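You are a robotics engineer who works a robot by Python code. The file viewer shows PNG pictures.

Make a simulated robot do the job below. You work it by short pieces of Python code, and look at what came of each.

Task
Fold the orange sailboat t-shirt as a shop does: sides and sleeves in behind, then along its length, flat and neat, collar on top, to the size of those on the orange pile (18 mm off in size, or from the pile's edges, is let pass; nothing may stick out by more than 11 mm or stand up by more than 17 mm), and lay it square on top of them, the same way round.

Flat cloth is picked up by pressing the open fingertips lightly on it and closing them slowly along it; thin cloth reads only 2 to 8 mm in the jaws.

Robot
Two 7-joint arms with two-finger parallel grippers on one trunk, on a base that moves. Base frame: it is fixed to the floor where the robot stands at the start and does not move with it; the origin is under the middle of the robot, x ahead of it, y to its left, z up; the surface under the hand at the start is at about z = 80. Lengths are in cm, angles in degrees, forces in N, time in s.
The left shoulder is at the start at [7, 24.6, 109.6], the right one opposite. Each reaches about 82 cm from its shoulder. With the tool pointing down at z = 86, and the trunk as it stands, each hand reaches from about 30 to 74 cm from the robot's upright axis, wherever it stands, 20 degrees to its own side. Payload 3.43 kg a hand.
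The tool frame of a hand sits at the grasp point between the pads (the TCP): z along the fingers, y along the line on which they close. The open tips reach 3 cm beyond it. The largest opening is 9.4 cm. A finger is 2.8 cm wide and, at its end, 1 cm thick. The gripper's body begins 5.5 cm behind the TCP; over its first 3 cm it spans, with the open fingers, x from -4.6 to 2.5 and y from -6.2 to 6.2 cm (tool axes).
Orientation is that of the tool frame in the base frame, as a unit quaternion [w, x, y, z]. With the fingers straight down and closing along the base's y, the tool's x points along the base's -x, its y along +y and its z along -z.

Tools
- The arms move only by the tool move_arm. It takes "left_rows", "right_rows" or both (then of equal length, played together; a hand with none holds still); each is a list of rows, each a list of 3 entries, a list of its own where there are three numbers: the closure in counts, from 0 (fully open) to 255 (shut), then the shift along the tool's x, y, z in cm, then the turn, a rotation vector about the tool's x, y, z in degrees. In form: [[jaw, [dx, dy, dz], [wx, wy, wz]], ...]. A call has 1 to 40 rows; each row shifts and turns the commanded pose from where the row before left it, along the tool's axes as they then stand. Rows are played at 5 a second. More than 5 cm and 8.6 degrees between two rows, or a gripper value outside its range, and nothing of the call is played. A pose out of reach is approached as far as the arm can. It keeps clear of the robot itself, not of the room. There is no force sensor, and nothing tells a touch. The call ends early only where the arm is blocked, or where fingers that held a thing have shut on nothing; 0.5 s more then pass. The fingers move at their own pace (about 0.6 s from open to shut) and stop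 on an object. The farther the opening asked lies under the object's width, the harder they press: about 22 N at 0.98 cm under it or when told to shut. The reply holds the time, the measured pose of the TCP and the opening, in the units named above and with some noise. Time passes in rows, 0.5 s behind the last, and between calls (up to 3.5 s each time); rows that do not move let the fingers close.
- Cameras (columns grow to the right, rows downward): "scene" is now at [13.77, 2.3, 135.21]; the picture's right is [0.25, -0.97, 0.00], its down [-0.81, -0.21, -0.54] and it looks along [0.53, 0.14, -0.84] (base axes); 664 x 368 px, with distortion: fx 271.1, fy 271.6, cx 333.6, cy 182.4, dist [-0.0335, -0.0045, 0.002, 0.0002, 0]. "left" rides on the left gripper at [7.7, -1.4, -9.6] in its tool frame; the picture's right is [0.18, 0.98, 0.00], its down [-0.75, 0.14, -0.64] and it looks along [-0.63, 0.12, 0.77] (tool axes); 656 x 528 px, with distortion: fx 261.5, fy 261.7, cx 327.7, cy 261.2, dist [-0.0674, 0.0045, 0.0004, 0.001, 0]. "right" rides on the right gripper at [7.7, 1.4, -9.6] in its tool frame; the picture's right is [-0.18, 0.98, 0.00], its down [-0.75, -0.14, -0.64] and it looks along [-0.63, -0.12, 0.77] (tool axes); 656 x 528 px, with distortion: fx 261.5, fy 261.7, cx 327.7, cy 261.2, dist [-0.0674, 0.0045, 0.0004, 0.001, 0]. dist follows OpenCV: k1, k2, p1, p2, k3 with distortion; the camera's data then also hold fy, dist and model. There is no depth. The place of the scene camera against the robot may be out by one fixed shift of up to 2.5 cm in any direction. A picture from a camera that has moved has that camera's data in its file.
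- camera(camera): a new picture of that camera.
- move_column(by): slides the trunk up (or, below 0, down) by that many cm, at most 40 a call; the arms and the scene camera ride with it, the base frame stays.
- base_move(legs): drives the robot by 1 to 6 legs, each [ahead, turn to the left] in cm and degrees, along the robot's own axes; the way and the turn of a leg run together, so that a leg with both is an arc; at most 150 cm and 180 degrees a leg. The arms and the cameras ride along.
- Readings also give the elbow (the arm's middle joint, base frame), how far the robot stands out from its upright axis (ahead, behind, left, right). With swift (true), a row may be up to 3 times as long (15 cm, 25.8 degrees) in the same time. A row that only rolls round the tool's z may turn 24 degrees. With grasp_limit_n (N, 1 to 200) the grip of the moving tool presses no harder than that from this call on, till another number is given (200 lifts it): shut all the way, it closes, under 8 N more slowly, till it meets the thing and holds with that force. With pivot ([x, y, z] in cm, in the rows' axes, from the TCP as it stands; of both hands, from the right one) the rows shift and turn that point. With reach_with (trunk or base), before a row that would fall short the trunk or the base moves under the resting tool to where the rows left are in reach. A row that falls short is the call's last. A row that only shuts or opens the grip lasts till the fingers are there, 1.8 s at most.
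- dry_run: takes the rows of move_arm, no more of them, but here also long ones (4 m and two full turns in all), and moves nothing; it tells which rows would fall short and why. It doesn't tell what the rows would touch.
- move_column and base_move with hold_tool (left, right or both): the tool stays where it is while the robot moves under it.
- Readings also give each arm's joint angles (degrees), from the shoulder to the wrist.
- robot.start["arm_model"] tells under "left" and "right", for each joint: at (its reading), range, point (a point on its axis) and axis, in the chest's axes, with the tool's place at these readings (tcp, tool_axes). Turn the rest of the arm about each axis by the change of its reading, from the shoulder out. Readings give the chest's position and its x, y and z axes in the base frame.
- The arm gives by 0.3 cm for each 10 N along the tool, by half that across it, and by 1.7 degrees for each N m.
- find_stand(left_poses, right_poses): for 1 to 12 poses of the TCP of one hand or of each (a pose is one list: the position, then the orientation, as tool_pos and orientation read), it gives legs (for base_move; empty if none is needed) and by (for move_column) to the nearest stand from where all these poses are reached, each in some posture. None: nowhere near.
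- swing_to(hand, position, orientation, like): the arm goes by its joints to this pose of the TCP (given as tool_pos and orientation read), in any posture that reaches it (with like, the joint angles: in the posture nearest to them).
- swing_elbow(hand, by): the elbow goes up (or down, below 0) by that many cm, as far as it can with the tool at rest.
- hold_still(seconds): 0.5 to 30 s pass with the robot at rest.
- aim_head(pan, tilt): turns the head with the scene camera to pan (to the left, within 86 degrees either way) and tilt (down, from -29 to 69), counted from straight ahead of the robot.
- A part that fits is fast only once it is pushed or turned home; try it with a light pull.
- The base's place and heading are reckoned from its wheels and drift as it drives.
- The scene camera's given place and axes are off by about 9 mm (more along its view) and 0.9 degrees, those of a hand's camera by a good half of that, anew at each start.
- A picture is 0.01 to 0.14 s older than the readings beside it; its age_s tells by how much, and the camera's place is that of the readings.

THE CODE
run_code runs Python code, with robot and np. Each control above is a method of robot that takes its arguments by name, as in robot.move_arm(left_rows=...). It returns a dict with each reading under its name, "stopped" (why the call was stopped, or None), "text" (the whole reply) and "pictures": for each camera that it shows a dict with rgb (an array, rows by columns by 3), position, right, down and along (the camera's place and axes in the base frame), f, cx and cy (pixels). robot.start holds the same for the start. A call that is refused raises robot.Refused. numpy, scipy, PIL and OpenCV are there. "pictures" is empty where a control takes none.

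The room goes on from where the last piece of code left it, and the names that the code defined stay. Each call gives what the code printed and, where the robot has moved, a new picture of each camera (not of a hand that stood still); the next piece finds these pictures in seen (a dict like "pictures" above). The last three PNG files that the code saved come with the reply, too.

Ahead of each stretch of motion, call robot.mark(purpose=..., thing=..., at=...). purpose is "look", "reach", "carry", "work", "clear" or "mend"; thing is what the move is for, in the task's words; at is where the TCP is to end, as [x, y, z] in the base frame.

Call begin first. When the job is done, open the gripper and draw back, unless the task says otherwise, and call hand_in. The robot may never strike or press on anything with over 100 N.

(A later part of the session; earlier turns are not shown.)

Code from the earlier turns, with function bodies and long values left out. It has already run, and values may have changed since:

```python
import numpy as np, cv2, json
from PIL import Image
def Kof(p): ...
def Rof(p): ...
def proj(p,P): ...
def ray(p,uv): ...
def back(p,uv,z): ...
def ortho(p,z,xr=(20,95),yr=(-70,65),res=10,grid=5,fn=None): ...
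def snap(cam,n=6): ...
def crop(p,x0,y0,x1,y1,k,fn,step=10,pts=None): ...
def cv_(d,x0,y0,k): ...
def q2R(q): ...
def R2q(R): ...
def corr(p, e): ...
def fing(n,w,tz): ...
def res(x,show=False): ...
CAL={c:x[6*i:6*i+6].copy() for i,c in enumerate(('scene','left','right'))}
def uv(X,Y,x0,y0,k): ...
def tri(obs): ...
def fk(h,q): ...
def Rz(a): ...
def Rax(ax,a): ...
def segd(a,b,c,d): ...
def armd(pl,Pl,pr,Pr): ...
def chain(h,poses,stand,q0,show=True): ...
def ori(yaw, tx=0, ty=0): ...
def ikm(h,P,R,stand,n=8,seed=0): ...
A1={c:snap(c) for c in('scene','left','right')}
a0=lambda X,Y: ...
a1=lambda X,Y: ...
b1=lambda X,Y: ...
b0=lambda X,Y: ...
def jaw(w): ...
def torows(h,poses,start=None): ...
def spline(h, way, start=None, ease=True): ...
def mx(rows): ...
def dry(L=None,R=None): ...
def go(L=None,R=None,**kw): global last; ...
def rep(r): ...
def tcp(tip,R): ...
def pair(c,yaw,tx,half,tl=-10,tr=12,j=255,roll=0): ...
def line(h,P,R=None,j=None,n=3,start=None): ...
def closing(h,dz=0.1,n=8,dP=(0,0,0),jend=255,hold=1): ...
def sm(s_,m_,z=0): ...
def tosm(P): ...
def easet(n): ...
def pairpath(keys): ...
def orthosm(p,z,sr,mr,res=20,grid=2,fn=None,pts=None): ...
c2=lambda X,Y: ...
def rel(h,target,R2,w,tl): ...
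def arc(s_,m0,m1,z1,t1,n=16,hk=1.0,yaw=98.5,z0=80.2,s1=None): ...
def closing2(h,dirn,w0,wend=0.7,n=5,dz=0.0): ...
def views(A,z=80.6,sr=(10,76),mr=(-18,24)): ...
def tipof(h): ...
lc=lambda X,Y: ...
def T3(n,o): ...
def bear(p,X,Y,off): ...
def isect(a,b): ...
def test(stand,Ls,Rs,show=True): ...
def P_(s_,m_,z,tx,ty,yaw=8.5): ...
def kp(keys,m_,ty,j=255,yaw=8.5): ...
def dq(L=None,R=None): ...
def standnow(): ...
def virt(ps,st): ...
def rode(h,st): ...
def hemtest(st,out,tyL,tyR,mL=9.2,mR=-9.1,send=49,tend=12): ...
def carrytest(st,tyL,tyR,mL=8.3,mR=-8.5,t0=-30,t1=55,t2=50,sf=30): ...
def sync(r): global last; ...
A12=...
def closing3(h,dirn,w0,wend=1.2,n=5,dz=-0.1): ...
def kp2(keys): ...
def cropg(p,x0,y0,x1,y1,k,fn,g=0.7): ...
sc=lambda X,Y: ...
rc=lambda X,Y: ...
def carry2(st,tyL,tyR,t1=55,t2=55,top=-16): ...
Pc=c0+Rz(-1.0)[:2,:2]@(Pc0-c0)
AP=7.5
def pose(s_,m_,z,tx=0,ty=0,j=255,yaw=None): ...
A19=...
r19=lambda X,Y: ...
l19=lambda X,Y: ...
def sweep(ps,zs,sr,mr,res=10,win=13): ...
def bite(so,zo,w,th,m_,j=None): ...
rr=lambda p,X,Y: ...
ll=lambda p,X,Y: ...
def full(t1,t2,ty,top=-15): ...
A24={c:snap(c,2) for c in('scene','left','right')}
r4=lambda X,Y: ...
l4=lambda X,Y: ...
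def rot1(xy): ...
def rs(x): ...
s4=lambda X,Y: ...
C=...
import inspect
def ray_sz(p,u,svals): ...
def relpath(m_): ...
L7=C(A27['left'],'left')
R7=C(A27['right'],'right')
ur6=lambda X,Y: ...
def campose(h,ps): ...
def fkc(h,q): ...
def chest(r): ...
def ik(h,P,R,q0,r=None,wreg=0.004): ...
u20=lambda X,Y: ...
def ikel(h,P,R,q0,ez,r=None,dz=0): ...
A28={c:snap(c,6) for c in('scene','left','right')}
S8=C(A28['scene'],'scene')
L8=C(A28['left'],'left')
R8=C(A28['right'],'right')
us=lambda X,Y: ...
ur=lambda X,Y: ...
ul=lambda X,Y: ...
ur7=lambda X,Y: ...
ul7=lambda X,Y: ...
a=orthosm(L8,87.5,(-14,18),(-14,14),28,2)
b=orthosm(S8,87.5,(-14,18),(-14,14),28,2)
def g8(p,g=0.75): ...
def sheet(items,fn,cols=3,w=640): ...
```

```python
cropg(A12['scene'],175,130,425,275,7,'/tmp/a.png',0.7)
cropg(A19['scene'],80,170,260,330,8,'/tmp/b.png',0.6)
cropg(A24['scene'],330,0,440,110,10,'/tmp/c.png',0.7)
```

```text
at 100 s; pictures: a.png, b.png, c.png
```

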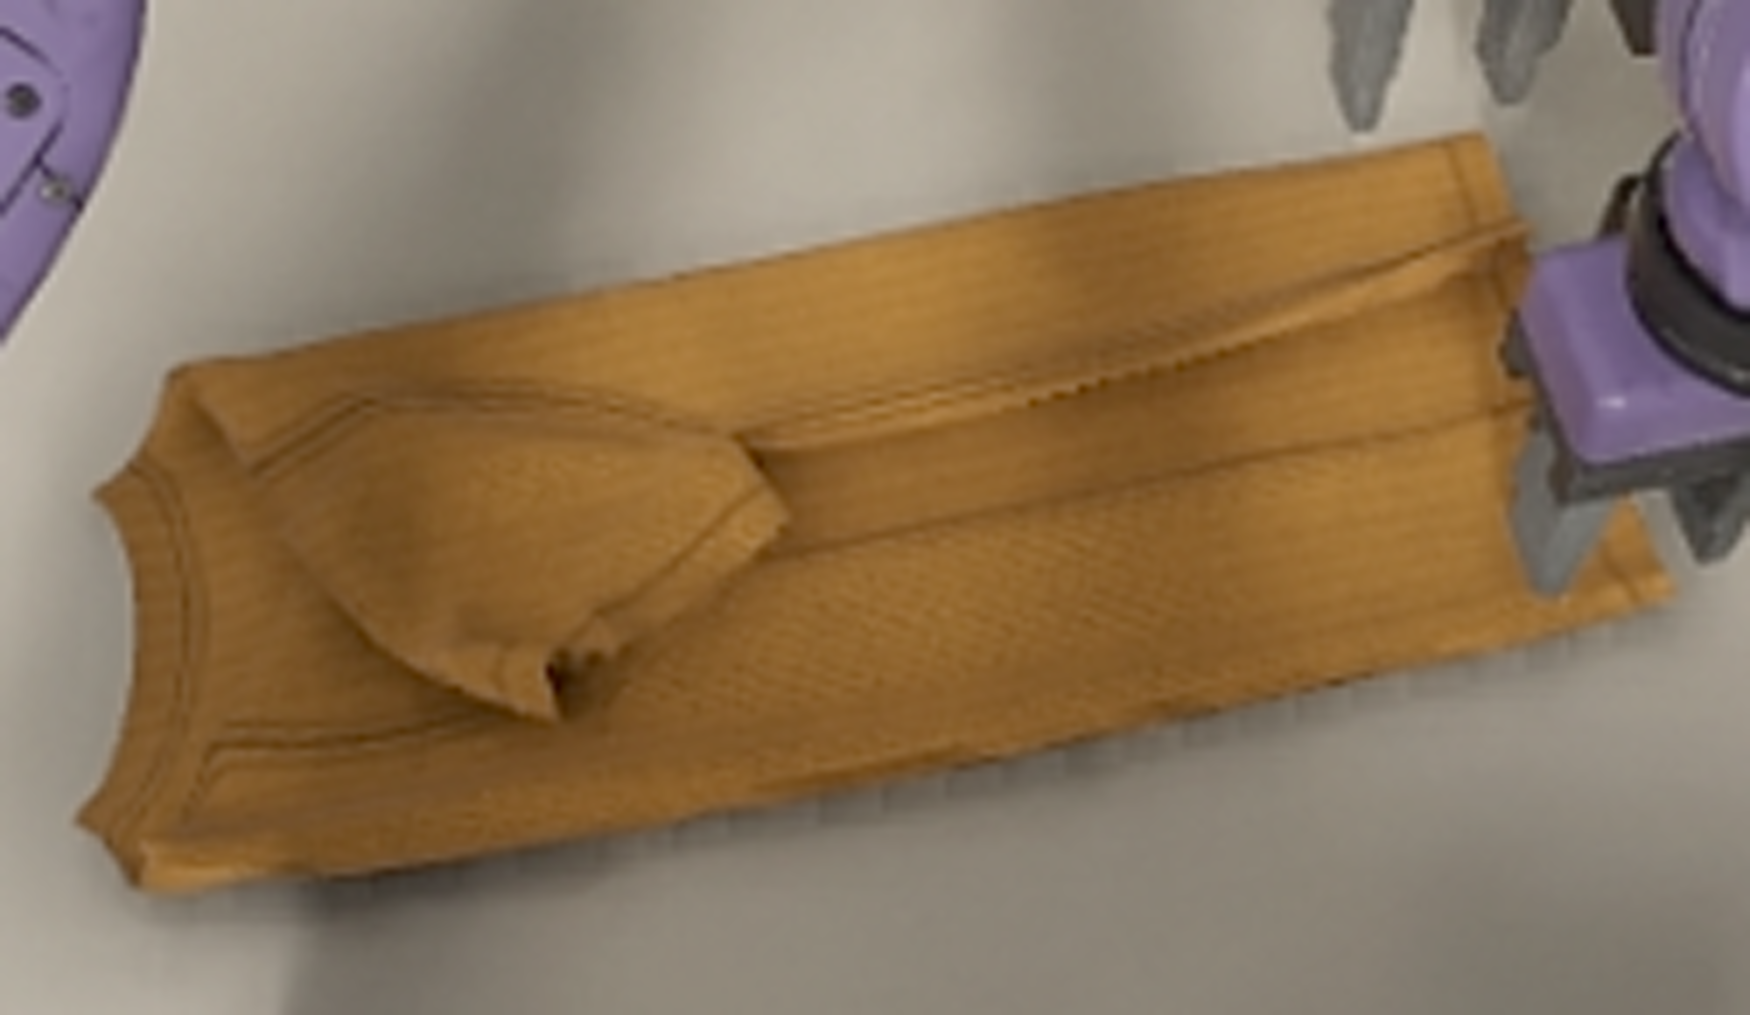

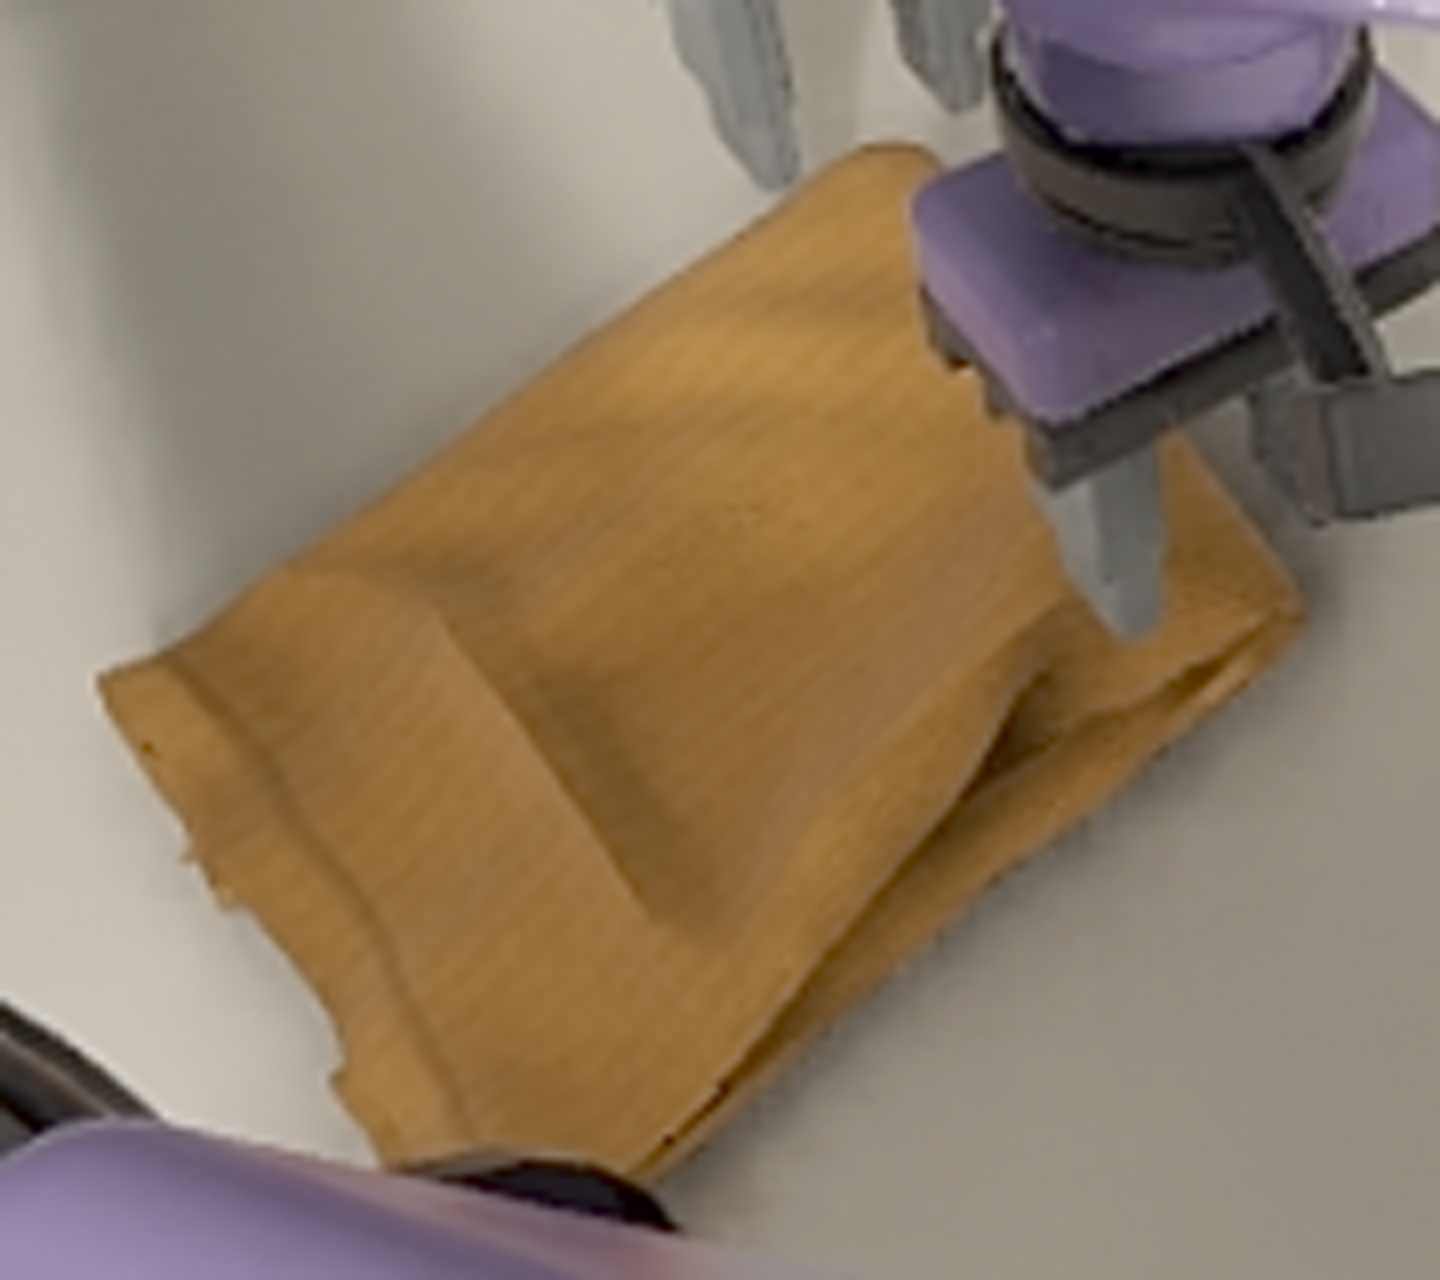

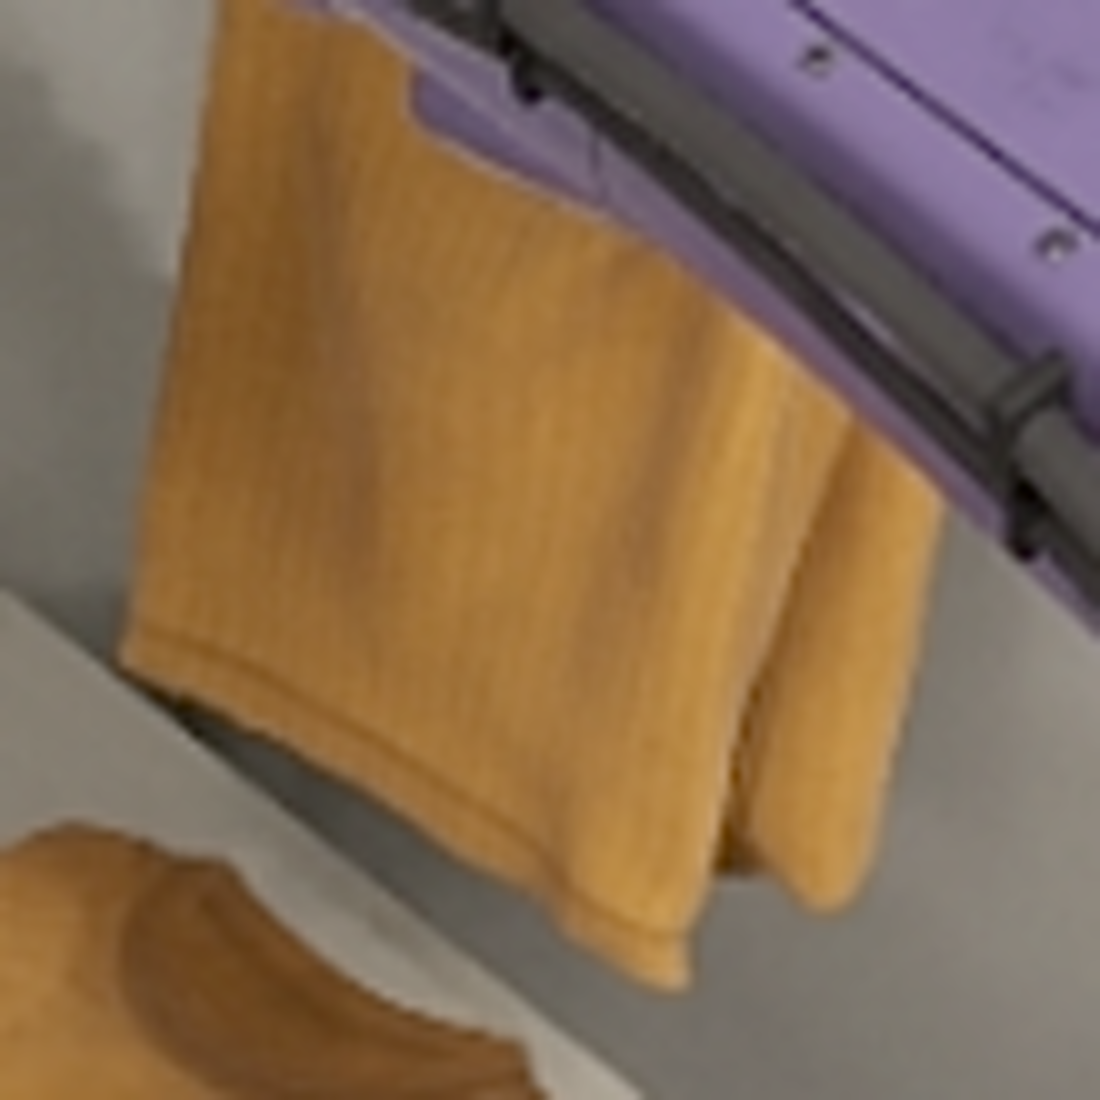

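```python
def stand(hd,dz=0,xy=(13.02,-0.38)):
    return {'chest position':[xy[0],xy[1],109.6+dz],'chest axes':Rz(hd).T.tolist()}
def ik2(h,P,R,seeds,st):
    best=None
    for q0 in seeds:
        q,e,pts=ik(h,P,R,np.array(q0,float),st,0.0005)
        if best is None or e<best[1]-0.02: best=(q,e,pts)
        if e<0.05: break
    return best
sL=[[102,22,54,34,7,-46,44],[120,30,30,50,0,-80,40],[90,20,70,30,-30,-80,40]]
sR=[[87,42,82,83,-37,-35,-45],[80,0,90,50,-60,-80,0],[60,10,120,60,-80,-60,-20]]
for hd in(-52.6,-60,-66,-72):
    st=stand(hd)
    for h,m_,seeds in(('left',5.5,sL),('right',-7.5,sR)):
        row=[]
        for ty in(0,-20,-35,-50,-60):
            ok=None
            for tx in range(-30,61,5):
                P,R,_=pose(-10,m_,86.5,tx,ty,0,AP)
                q,e,pts=ik2(h,P,R,seeds[:1],st)
                if e<0.1 and q[3]>12: ok=(tx,int(q[3]),int(q[1])); break
            row.append((ty,ok))
        print(hd,h,row)
```

```text
-52.6 left [(0, (25, 24, 0)), (-20, (20, 29, -10)), (-35, (20, 30, -18)), (-50, (25, 30, -22)), (-60, (30, 14, -18))]
-52.6 right [(0, (30, 16, -22)), (-20, (5, 31, -4)), (-35, (-10, 32, 4)), (-50, (-30, 17, 2)), (-60, (-30, 40, 15))]
-60 left [(0, (15, 23, 6)), (-20, (10, 29, -3)), (-35, (10, 34, -11)), (-50, (10, 30, -16)), (-60, (10, 14, -17))]
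-60 right [(0, None), (-20, (15, 12, -22)), (-35, (0, 17, -13)), (-50, (-10, 27, -2)), (-60, (-20, 24, -2))]
-66 left [(0, (10, 33, 14)), (-20, (5, 37, 2)), (-35, (0, 31, -4)), (-50, (0, 32, -10)), (-60, (0, 29, -13))]
-66 right [(0, None), (-20, (35, 32, -22)), (-35, (15, 27, -17)), (-50, (5, 29, -10)), (-60, (-5, 15, -13))]
-72 left [(0, (0, 17, 16)), (-20, (-5, 29, 8)), (-35, (-10, 25, 2)), (-50, (-15, 17, -2)), (-60, (-15, 26, -6))]
-72 right [(0, None), (-20, None), (-35, (30, 29, -22)), (-50, (20, 28, -18)), (-60, (15, 21, -18))]
at 100 s; pictures: none, as the robot has not moved
```

```python
p=corr(A1['scene'],CAL['scene'])
def orthoxy(p,z,xr,yr,res,fn):
    xs=np.arange(xr[1],xr[0],-1/res); ys=np.arange(yr[1],yr[0],-1/res); X,Y=np.meshgrid(xs,ys,indexing='ij')
    u=proj(p,np.stack([X,Y,np.full_like(X,z)],-1)).astype(np.float32)
    o=np.ascontiguousarray(cv2.remap(g8(p),u[...,0],u[...,1],cv2.INTER_CUBIC)); g=o.copy()
    for x in range(int(np.ceil(xr[0]/5)*5),int(xr[1])+1,5):
        r_=int((xr[1]-x)*res); cv2.line(g,(0,r_),(o.shape[1],r_),(0,255,255),1); cv2.putText(o,str(x),(2,r_-2),0,0.5,(255,0,0),1)
    for y in range(int(np.ceil(yr[0]/5)*5),int(yr[1])+1,5):
        c=int((yr[1]-y)*res); cv2.line(g,(c,0),(c,o.shape[0]),(0,255,255),1); cv2.putText(o,str(y),(c+2,14),0,0.5,(255,0,0),1)
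    Image.fromarray(cv2.addWeighted(o,.8,g,.2,0)).save(fn)
orthoxy(p,80.2,(28,90),(-15,50),18,'/tmp/a.png')
cropg(A28['right'],240,90,340,215,10,'/tmp/b.png',0.8)
```

```text
at 100 s; pictures: a.png, b.png
```

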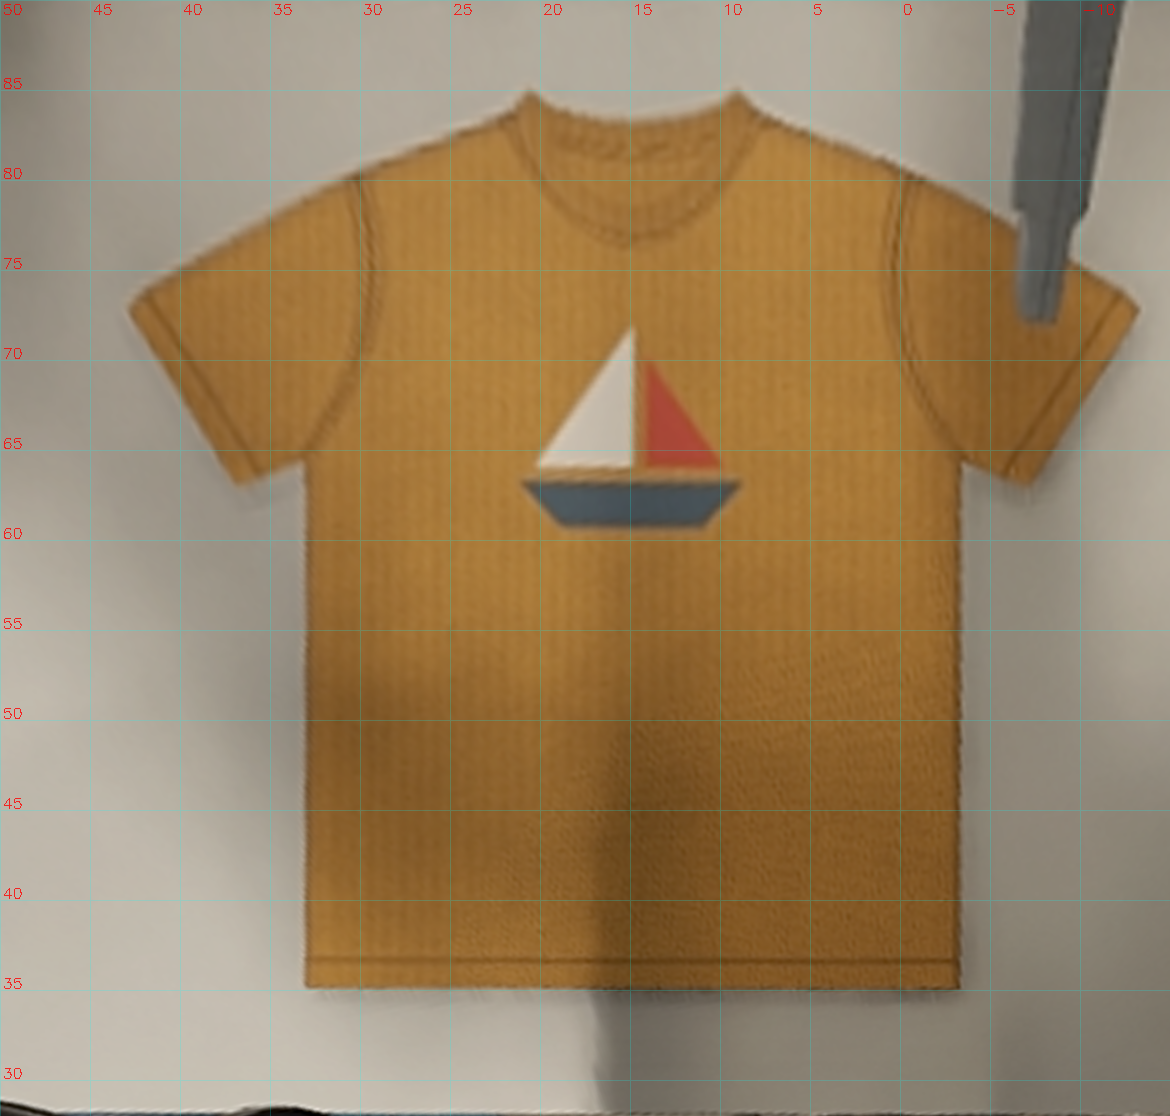

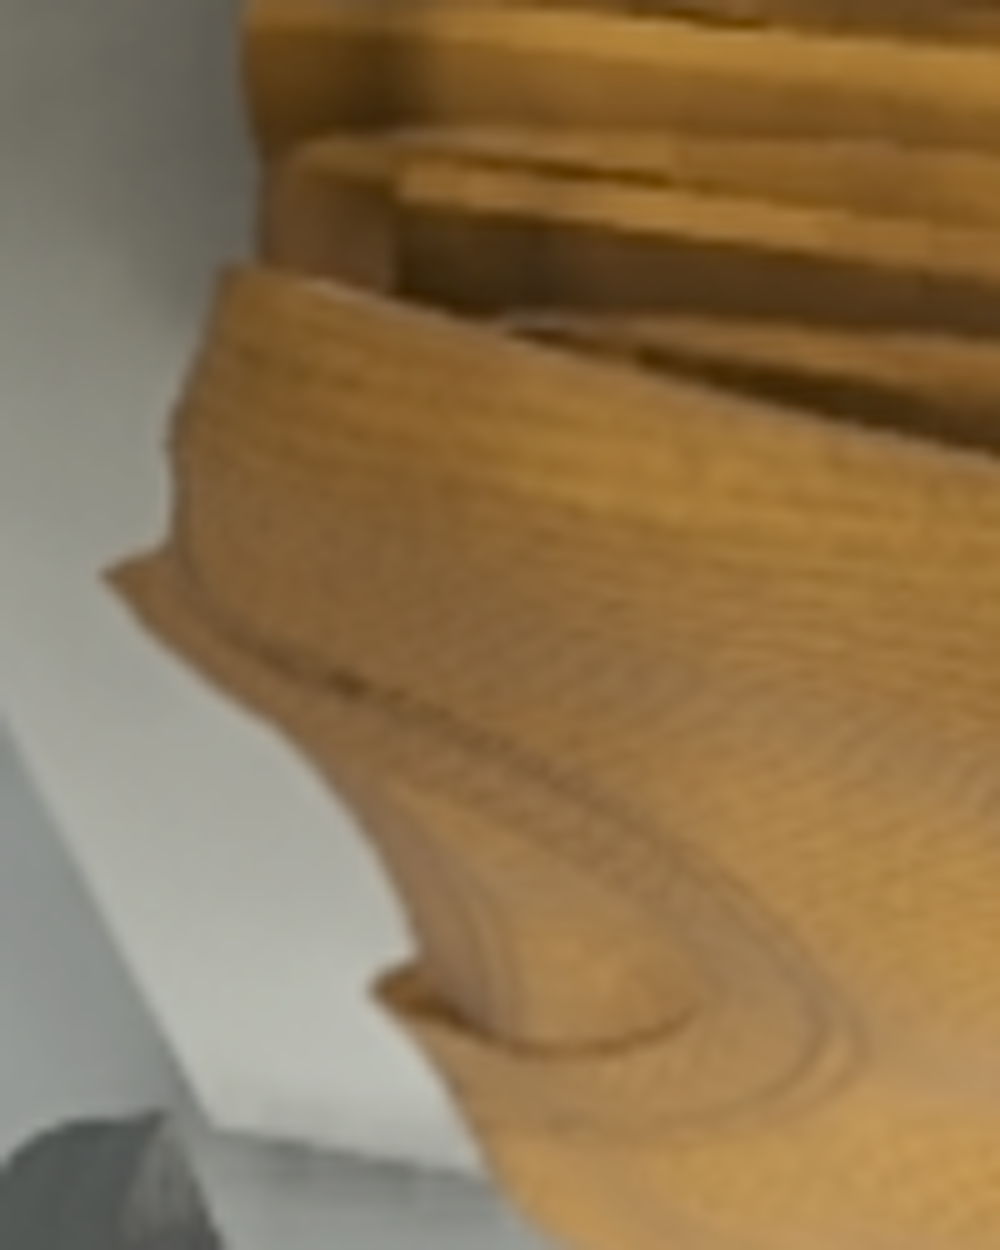

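```python
robot.mark(purpose="reach",thing="orange sailboat t-shirt's near side edge",at=[float(v) for v in pose(-4,-16,90.6,0,-60,0,AP)[0].round(1)])
r=robot.swing_elbow(hand='right',by=10); last=r; rep(r)
Rw2=spline('right',[(7,*pose(-4,-16,90.6,0,-60,jaw(7.5),AP))])
print(dq(None,Rw2),mx(torows('right',Rw2)))
q=np.array(last['right_joint angles'])
for P,R,j in Rw2: q,e,pts=ik('right',P,R,q)
print(q.round(),pts[3].round())
```

```text
t 101.8 stopped None chest [13.03, -0.4, 109.55]
left [ 74.74 -38.44 101.26] off [-0.04  0.02 -0.08] [-0.   0.  -0.1] w 2.58 q [133.5, 43.1, 30.2, 85.3, -10.1, -27.2, 54.2] elbow [62.5, 6.2, 123.0]
right [ 44.78 -46.16  98.29] off [-0.06  0.03  0.03] [-0.1 -0.1 -0.2] w 7.08 q [92.2, 39.7, 92.4, 107.6, -89.1, -66.4, 22.9] elbow [-0.5, -49.9, 110.6]
every row is in reach (np.float64(1.44), np.float64(5.15))
[ 71.  46. 101.  98. -79. -35.  -9.] [ -4. -49. 103.]
at 102 s; pictures: scene
```

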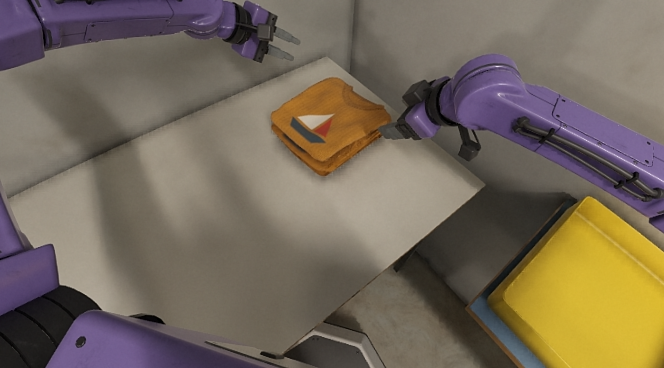

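```python
r=go(None,Rw2)
A29={c:snap(c,8) for c in('scene','left','right')}
S9=C(A29['scene'],'scene');L9=C(A29['left'],'left');R9=C(A29['right'],'right')
print(tosm(R9['position']),R9['position'][2])
def sideview(p,m_,sr,zr,res,fn,grid=1,g=0.65):
    ss=np.arange(sr[1],sr[0],-1/res); zs=np.arange(zr[1],zr[0],-1/res); Z_,S_=np.meshgrid(zs,ss,indexing='ij'); a=np.radians(AP)
    X=Pc[0]-S_*np.sin(a)+m_*np.cos(a); Y=Pc[1]+S_*np.cos(a)+m_*np.sin(a)
    u=proj(p,np.stack([X,Y,Z_],-1)).astype(np.float32)
    o=np.ascontiguousarray(cv2.remap(g8(p,g),u[...,0],u[...,1],cv2.INTER_CUBIC)); gg=o.copy()
    for z in range(int(np.ceil(zr[0])),int(zr[1])+1,grid):
        r_=int((zr[1]-z)*res); cv2.line(gg,(0,r_),(o.shape[1],r_),(0,255,255),1); cv2.putText(o,str(z),(2,r_-2),0,0.5,(255,0,0),1)
    for s_ in range(int(np.ceil(sr[0]/2)*2),int(sr[1])+1,2):
        c=int((sr[1]-s_)*res); cv2.line(gg,(c,0),(c,o.shape[0]),(0,255,255),1); cv2.putText(o,str(s_),(c+2,14),0,0.5,(255,0,0),1)
    o=cv2.addWeighted(o,.82,gg,.18,0)
    if fn: Image.fromarray(o).save(fn)
    return o
sideview(R9,-10,(-14,17),(79,92),58,'/tmp/sv.png');
```

```text
t 103.6 stopped None chest [13.02, -0.38, 109.55]
left [ 74.74 -38.43 101.3 ] off [-0.04  0.03 -0.04] [-0.   0.  -0.1] w 2.58 q [133.6, 43.1, 30.2, 85.3, -10.1, -27.2, 54.2] elbow [62.5, 6.2, 123.0]
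right [ 45.15 -50.79  92.2 ] off [-0.07 -0.02  0.1 ] [-0.2  0.2  0.1] w 7.39 q [73.4, 46.5, 98.2, 98.5, -77.7, -33.8, -9.5] elbow [-4.5, -49.3, 103.7]
[ -2.47811132 -31.01671667] 90.89309230052983
at 104 s; pictures: scene, right, sv.png
```

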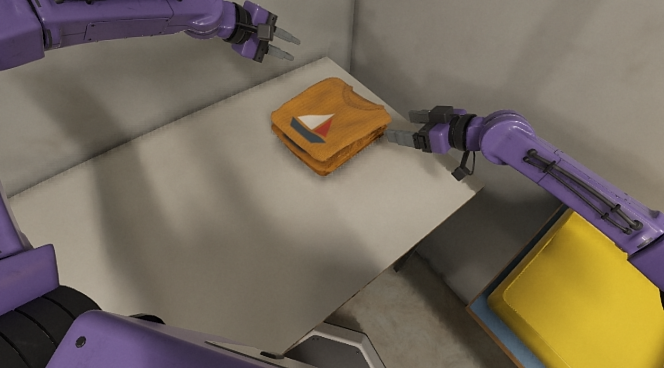

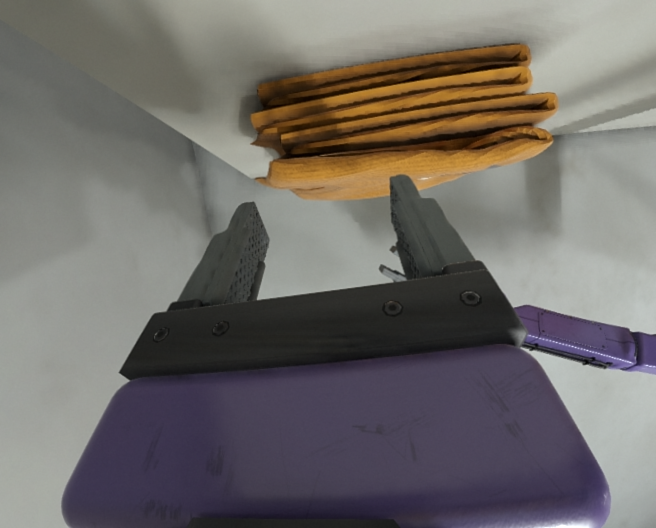

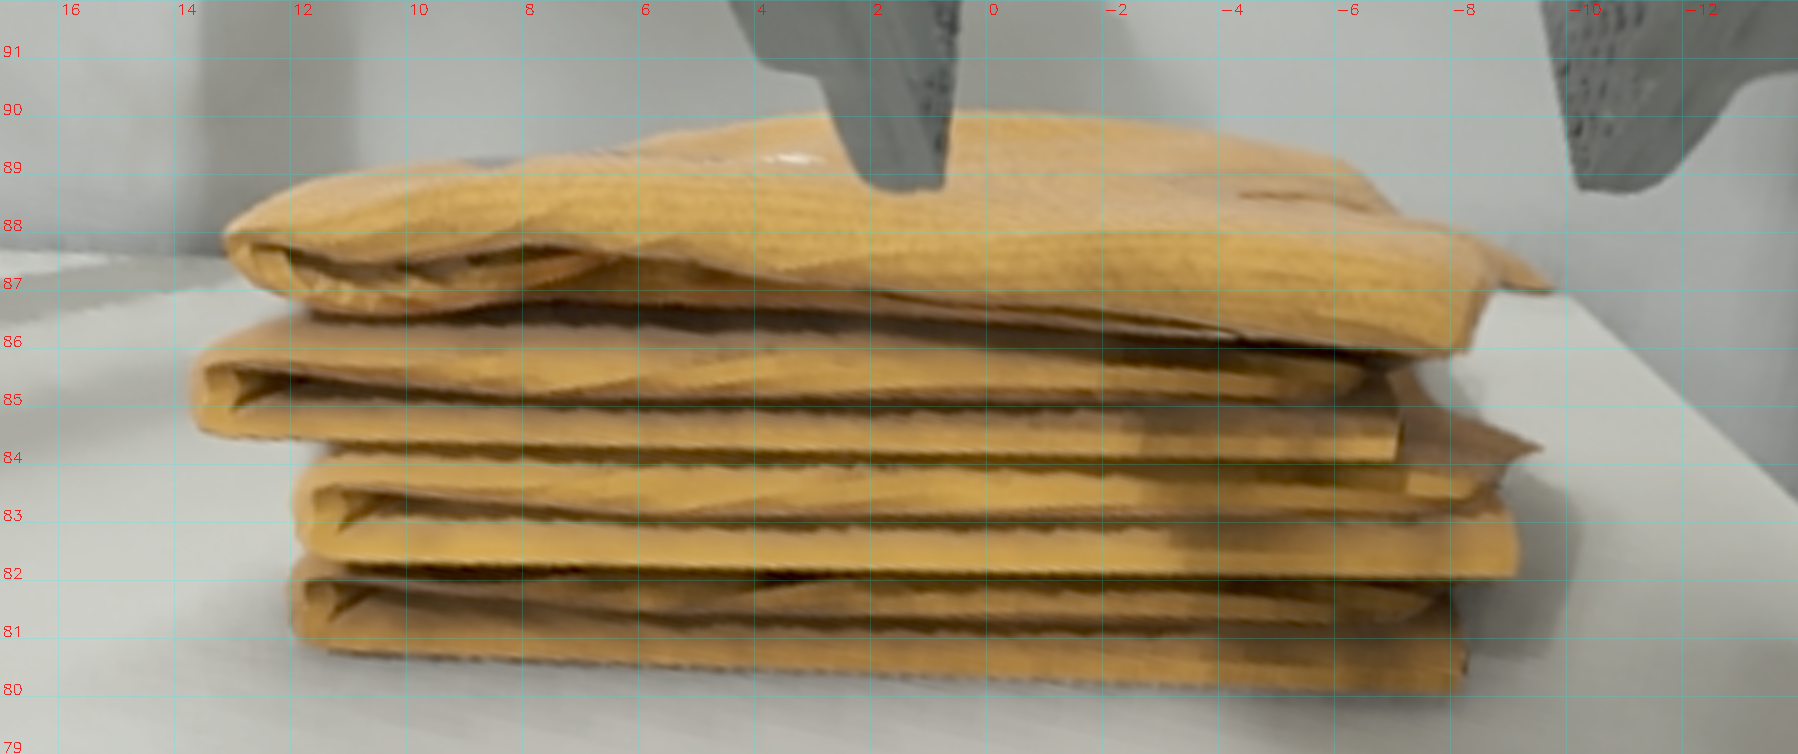

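```python
P9=snap('right',24); R9=C(P9,'right')
a=sideview(R9,-10,(-11,2),(84,91),140,None,1,0.4); b=sideview(R9,-10,(2,15),(84,91),140,None,1,0.4)
Image.fromarray(a).save('/tmp/a.png'); Image.fromarray(b).save('/tmp/b.png')
```

```text
at 104 s; pictures: a.png, b.png
```

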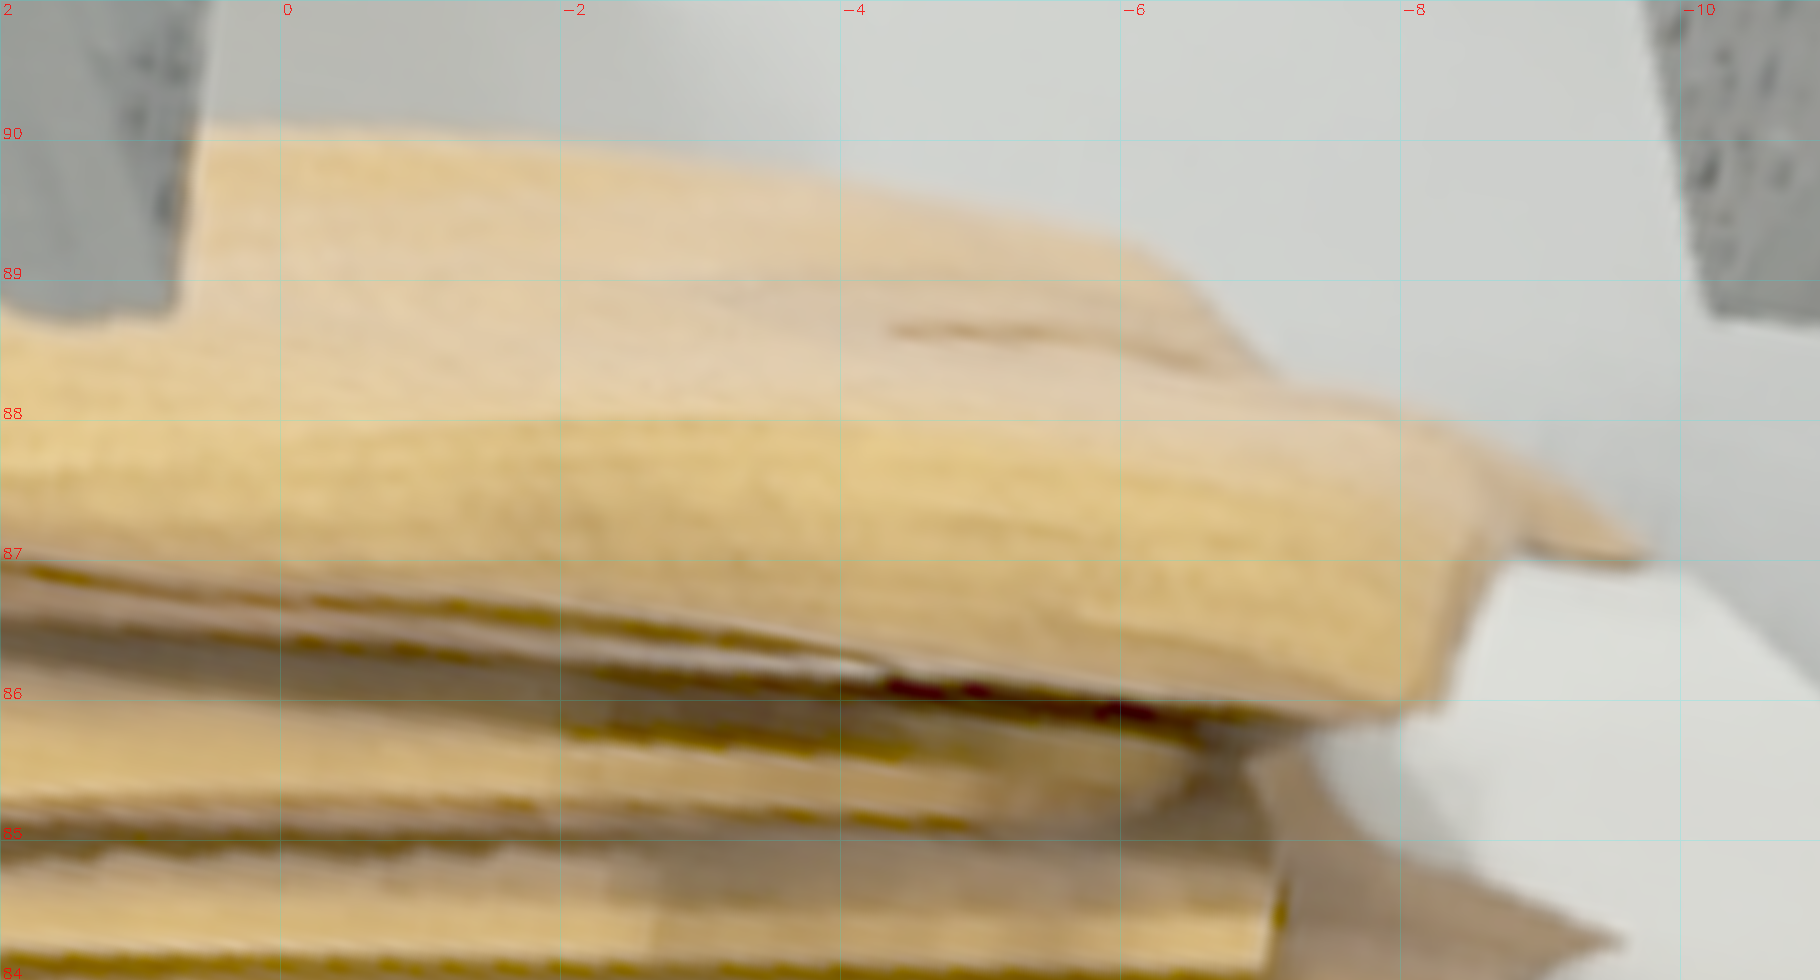

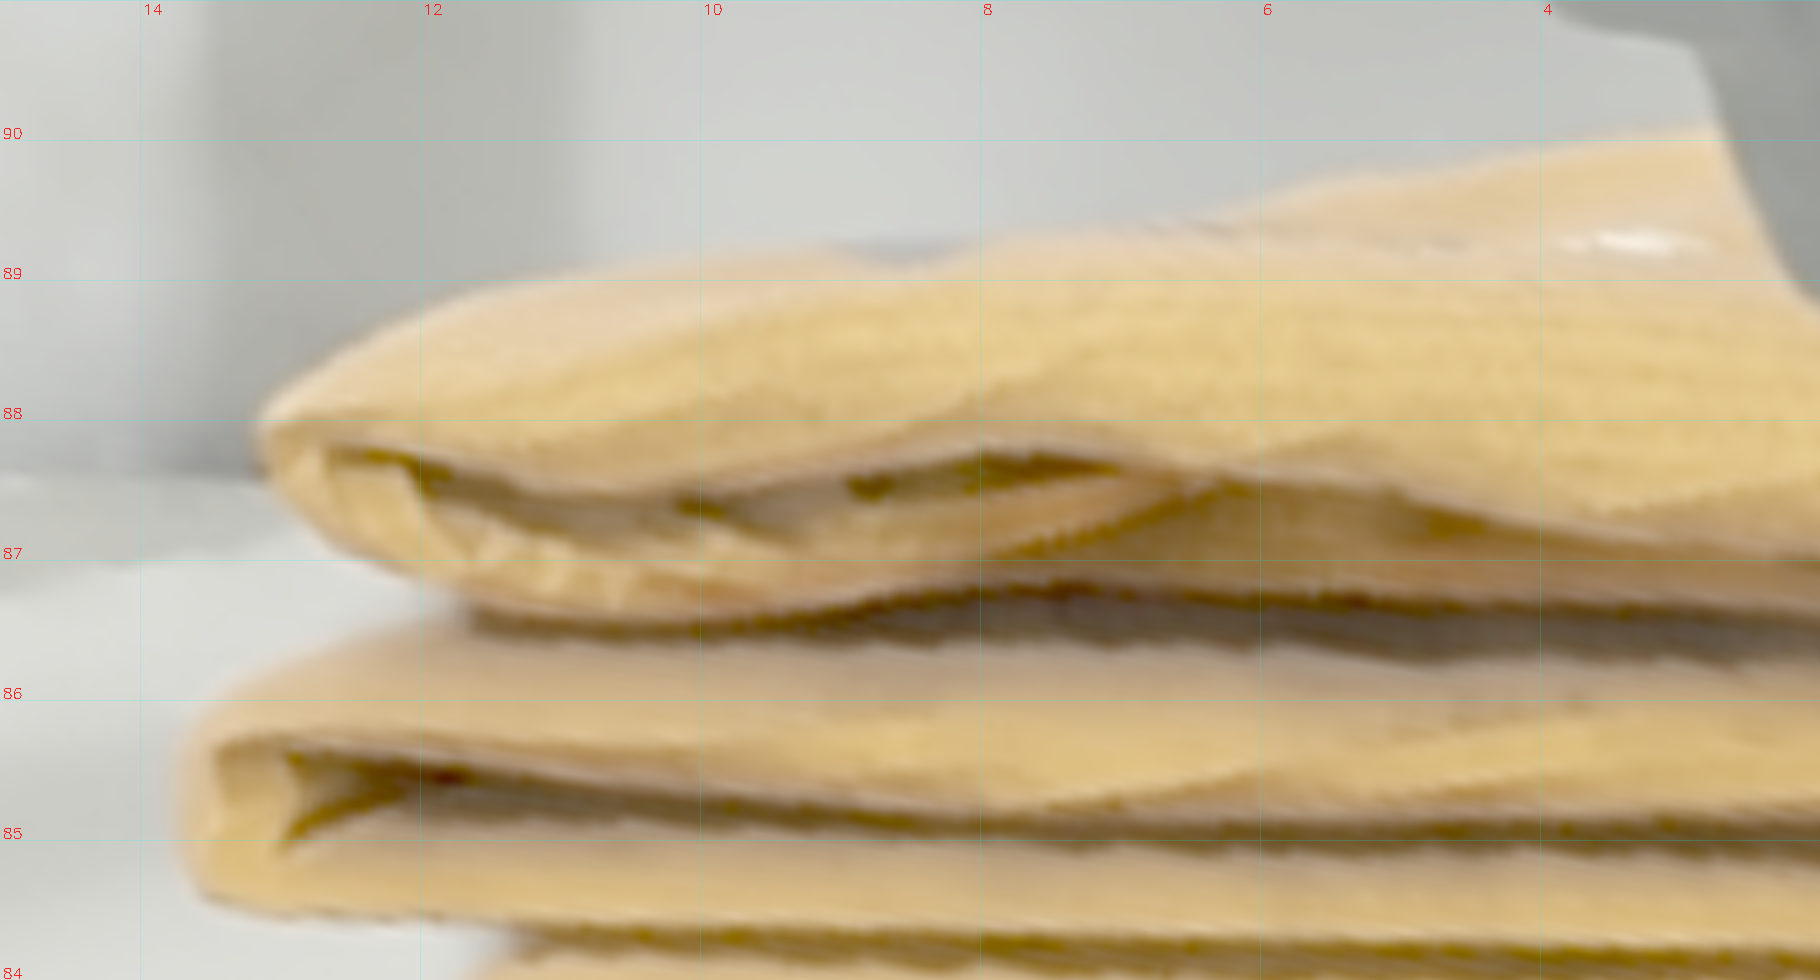

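```python
import types
fs=[k for k,v in globals().items() if isinstance(v,types.FunctionType)]
print(fs)
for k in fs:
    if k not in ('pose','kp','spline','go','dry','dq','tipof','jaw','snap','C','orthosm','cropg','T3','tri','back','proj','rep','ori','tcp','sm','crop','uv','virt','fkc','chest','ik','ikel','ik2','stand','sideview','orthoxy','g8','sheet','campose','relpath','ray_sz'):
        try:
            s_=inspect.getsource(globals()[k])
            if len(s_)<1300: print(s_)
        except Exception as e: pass
sheet([(2,'left'),(3,'left'),(7,'left'),(8,'left'),(13,'left'),(14,'left'),(13,'right'),(14,'right'),(15,'right')],'/tmp/sh1.png')
sheet([(16,'right'),(17,'right'),(17,'left'),(19,'right'),(20,'right'),(21,'right'),(20,'left'),(21,'left'),(22,'right')],'/tmp/sh2.png')
```

```text
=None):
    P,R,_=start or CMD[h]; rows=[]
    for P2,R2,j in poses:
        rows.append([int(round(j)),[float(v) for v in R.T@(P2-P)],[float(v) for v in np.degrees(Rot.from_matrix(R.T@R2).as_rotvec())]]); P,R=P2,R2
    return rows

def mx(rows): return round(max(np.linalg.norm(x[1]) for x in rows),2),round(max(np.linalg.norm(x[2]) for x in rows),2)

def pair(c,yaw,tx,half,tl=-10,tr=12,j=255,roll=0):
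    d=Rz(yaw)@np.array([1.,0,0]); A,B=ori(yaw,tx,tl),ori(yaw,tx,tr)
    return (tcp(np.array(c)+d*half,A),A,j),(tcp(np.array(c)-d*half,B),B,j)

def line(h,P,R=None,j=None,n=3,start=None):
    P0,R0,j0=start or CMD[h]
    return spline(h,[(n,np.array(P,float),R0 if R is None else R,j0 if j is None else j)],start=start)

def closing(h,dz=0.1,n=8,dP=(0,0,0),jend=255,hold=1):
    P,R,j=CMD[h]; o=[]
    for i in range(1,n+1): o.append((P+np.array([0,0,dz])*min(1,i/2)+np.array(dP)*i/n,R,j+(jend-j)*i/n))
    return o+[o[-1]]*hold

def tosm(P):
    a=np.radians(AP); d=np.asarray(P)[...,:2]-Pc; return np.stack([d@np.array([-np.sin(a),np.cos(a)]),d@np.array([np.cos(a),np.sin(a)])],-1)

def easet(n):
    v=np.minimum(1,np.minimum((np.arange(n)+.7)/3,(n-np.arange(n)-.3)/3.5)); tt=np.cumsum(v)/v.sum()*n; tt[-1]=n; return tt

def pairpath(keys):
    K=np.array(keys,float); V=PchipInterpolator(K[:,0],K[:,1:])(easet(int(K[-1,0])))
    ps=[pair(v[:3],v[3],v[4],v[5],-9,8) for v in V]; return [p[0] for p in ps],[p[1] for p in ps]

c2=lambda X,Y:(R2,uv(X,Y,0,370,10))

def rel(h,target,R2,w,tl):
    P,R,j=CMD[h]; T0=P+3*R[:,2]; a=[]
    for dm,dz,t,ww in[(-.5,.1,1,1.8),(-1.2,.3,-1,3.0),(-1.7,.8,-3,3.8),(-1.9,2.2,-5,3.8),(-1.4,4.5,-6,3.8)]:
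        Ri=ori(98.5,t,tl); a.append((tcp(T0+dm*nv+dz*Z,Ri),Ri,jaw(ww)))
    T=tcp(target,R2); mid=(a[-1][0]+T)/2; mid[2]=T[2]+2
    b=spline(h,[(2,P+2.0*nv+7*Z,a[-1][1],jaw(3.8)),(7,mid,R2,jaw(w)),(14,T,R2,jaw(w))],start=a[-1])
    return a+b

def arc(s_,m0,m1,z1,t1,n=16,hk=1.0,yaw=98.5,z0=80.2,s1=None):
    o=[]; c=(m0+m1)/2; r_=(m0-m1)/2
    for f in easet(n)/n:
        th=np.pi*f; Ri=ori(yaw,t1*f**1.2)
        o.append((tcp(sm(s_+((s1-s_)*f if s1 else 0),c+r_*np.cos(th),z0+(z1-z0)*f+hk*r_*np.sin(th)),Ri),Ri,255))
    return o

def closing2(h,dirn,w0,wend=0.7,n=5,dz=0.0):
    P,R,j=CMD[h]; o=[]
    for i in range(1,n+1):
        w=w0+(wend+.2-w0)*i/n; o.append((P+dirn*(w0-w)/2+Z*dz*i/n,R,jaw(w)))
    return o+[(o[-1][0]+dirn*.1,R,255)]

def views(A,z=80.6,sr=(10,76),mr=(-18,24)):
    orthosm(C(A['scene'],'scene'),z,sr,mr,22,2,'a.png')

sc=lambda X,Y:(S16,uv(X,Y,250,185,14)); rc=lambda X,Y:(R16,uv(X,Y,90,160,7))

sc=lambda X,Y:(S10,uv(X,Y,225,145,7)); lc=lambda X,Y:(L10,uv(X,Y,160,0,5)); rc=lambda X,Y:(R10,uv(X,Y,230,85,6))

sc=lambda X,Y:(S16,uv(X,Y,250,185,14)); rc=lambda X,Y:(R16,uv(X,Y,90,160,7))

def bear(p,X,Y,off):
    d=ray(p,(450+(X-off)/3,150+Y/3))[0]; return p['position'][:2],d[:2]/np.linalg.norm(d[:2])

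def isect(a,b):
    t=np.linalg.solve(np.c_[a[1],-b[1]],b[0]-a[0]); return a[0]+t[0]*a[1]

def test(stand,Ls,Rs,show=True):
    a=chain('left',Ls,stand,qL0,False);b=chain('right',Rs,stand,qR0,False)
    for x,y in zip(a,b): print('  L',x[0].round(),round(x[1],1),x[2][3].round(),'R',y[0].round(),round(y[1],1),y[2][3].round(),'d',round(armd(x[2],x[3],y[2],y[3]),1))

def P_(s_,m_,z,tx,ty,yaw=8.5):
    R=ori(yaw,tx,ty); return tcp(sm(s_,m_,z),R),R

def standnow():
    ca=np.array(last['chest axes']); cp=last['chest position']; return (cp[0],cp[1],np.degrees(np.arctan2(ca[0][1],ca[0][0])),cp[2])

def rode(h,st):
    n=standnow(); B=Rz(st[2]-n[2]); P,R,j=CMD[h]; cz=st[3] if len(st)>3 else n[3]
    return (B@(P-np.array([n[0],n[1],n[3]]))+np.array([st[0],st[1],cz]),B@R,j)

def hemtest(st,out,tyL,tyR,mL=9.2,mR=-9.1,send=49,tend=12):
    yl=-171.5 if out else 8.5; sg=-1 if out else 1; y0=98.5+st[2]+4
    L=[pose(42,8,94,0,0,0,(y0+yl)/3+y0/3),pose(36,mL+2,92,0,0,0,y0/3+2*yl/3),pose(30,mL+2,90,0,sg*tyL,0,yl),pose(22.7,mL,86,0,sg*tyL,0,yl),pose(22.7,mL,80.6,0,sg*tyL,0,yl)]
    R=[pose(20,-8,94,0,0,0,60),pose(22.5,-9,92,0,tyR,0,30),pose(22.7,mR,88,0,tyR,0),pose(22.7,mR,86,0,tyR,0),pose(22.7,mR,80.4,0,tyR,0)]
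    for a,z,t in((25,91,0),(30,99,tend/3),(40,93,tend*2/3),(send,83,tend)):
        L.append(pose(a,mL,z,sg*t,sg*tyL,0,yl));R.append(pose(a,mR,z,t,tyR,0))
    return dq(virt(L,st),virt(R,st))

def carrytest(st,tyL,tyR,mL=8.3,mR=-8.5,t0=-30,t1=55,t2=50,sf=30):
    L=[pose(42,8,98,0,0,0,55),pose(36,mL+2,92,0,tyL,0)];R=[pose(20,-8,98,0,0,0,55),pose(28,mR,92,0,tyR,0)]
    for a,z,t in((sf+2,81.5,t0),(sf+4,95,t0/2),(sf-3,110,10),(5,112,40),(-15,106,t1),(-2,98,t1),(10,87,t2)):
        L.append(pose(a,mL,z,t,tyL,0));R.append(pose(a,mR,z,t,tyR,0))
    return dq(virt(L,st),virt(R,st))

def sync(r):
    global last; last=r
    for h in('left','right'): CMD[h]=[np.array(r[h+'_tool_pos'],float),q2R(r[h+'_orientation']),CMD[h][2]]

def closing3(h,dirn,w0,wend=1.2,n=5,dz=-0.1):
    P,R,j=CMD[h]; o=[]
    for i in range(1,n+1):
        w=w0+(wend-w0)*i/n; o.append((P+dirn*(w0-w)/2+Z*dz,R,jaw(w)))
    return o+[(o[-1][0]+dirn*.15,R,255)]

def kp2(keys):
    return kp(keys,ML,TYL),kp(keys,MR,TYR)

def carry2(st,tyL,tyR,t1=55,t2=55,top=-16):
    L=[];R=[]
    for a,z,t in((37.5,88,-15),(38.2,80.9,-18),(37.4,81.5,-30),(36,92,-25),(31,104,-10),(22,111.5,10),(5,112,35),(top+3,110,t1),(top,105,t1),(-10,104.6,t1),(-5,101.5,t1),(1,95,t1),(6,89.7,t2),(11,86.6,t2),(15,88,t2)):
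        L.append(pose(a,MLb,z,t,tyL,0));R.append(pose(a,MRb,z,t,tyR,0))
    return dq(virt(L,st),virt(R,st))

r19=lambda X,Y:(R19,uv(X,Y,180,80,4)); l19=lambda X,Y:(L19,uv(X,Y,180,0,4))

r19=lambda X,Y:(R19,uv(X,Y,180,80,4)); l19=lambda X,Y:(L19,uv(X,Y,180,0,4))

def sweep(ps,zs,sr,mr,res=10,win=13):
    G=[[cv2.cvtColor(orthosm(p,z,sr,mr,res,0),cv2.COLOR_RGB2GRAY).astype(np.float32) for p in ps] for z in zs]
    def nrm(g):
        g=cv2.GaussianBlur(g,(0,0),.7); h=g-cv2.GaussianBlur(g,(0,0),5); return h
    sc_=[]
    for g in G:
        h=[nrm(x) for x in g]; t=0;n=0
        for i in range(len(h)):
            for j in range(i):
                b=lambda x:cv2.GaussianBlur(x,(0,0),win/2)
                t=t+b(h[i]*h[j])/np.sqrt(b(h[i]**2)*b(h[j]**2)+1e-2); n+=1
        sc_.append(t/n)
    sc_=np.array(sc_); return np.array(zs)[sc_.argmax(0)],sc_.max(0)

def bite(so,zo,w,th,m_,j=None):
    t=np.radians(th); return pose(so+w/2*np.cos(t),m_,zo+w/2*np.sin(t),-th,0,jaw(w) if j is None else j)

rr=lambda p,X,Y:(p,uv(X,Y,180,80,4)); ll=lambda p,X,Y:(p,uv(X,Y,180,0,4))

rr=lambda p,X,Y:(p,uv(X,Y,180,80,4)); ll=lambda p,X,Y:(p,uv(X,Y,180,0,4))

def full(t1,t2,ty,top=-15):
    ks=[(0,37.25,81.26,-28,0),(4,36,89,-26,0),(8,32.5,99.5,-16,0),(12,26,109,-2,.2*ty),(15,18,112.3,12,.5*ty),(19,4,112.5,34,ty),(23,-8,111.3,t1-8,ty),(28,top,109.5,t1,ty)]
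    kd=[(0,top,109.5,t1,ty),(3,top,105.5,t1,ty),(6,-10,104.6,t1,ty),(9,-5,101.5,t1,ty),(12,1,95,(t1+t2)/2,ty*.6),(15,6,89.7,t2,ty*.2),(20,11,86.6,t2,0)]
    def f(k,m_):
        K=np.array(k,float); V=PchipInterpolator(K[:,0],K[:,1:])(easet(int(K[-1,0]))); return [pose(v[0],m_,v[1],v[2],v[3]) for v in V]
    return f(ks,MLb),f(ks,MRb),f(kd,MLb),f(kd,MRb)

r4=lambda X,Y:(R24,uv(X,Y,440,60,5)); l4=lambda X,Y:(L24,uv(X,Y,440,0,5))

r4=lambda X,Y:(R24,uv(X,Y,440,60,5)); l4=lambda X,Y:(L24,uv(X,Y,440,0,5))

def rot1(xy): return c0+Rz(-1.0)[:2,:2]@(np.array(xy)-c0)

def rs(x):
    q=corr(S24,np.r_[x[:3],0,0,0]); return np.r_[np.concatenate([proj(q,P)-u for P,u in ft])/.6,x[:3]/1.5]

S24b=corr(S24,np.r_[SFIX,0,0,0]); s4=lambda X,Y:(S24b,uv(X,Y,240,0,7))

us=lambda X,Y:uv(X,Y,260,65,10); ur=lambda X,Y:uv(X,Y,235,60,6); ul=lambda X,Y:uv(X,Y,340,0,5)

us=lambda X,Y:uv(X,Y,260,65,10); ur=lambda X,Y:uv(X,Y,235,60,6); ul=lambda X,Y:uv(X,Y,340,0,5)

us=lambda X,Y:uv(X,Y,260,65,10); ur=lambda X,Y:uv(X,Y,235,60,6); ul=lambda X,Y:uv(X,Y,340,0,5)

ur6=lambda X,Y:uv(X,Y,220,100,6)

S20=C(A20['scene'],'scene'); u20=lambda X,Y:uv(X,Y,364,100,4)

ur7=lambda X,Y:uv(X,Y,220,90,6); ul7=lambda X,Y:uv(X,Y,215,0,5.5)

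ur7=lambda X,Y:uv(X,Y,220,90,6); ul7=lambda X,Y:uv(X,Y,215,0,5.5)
at 104 s; pictures: sh1.png, sh2.png
```

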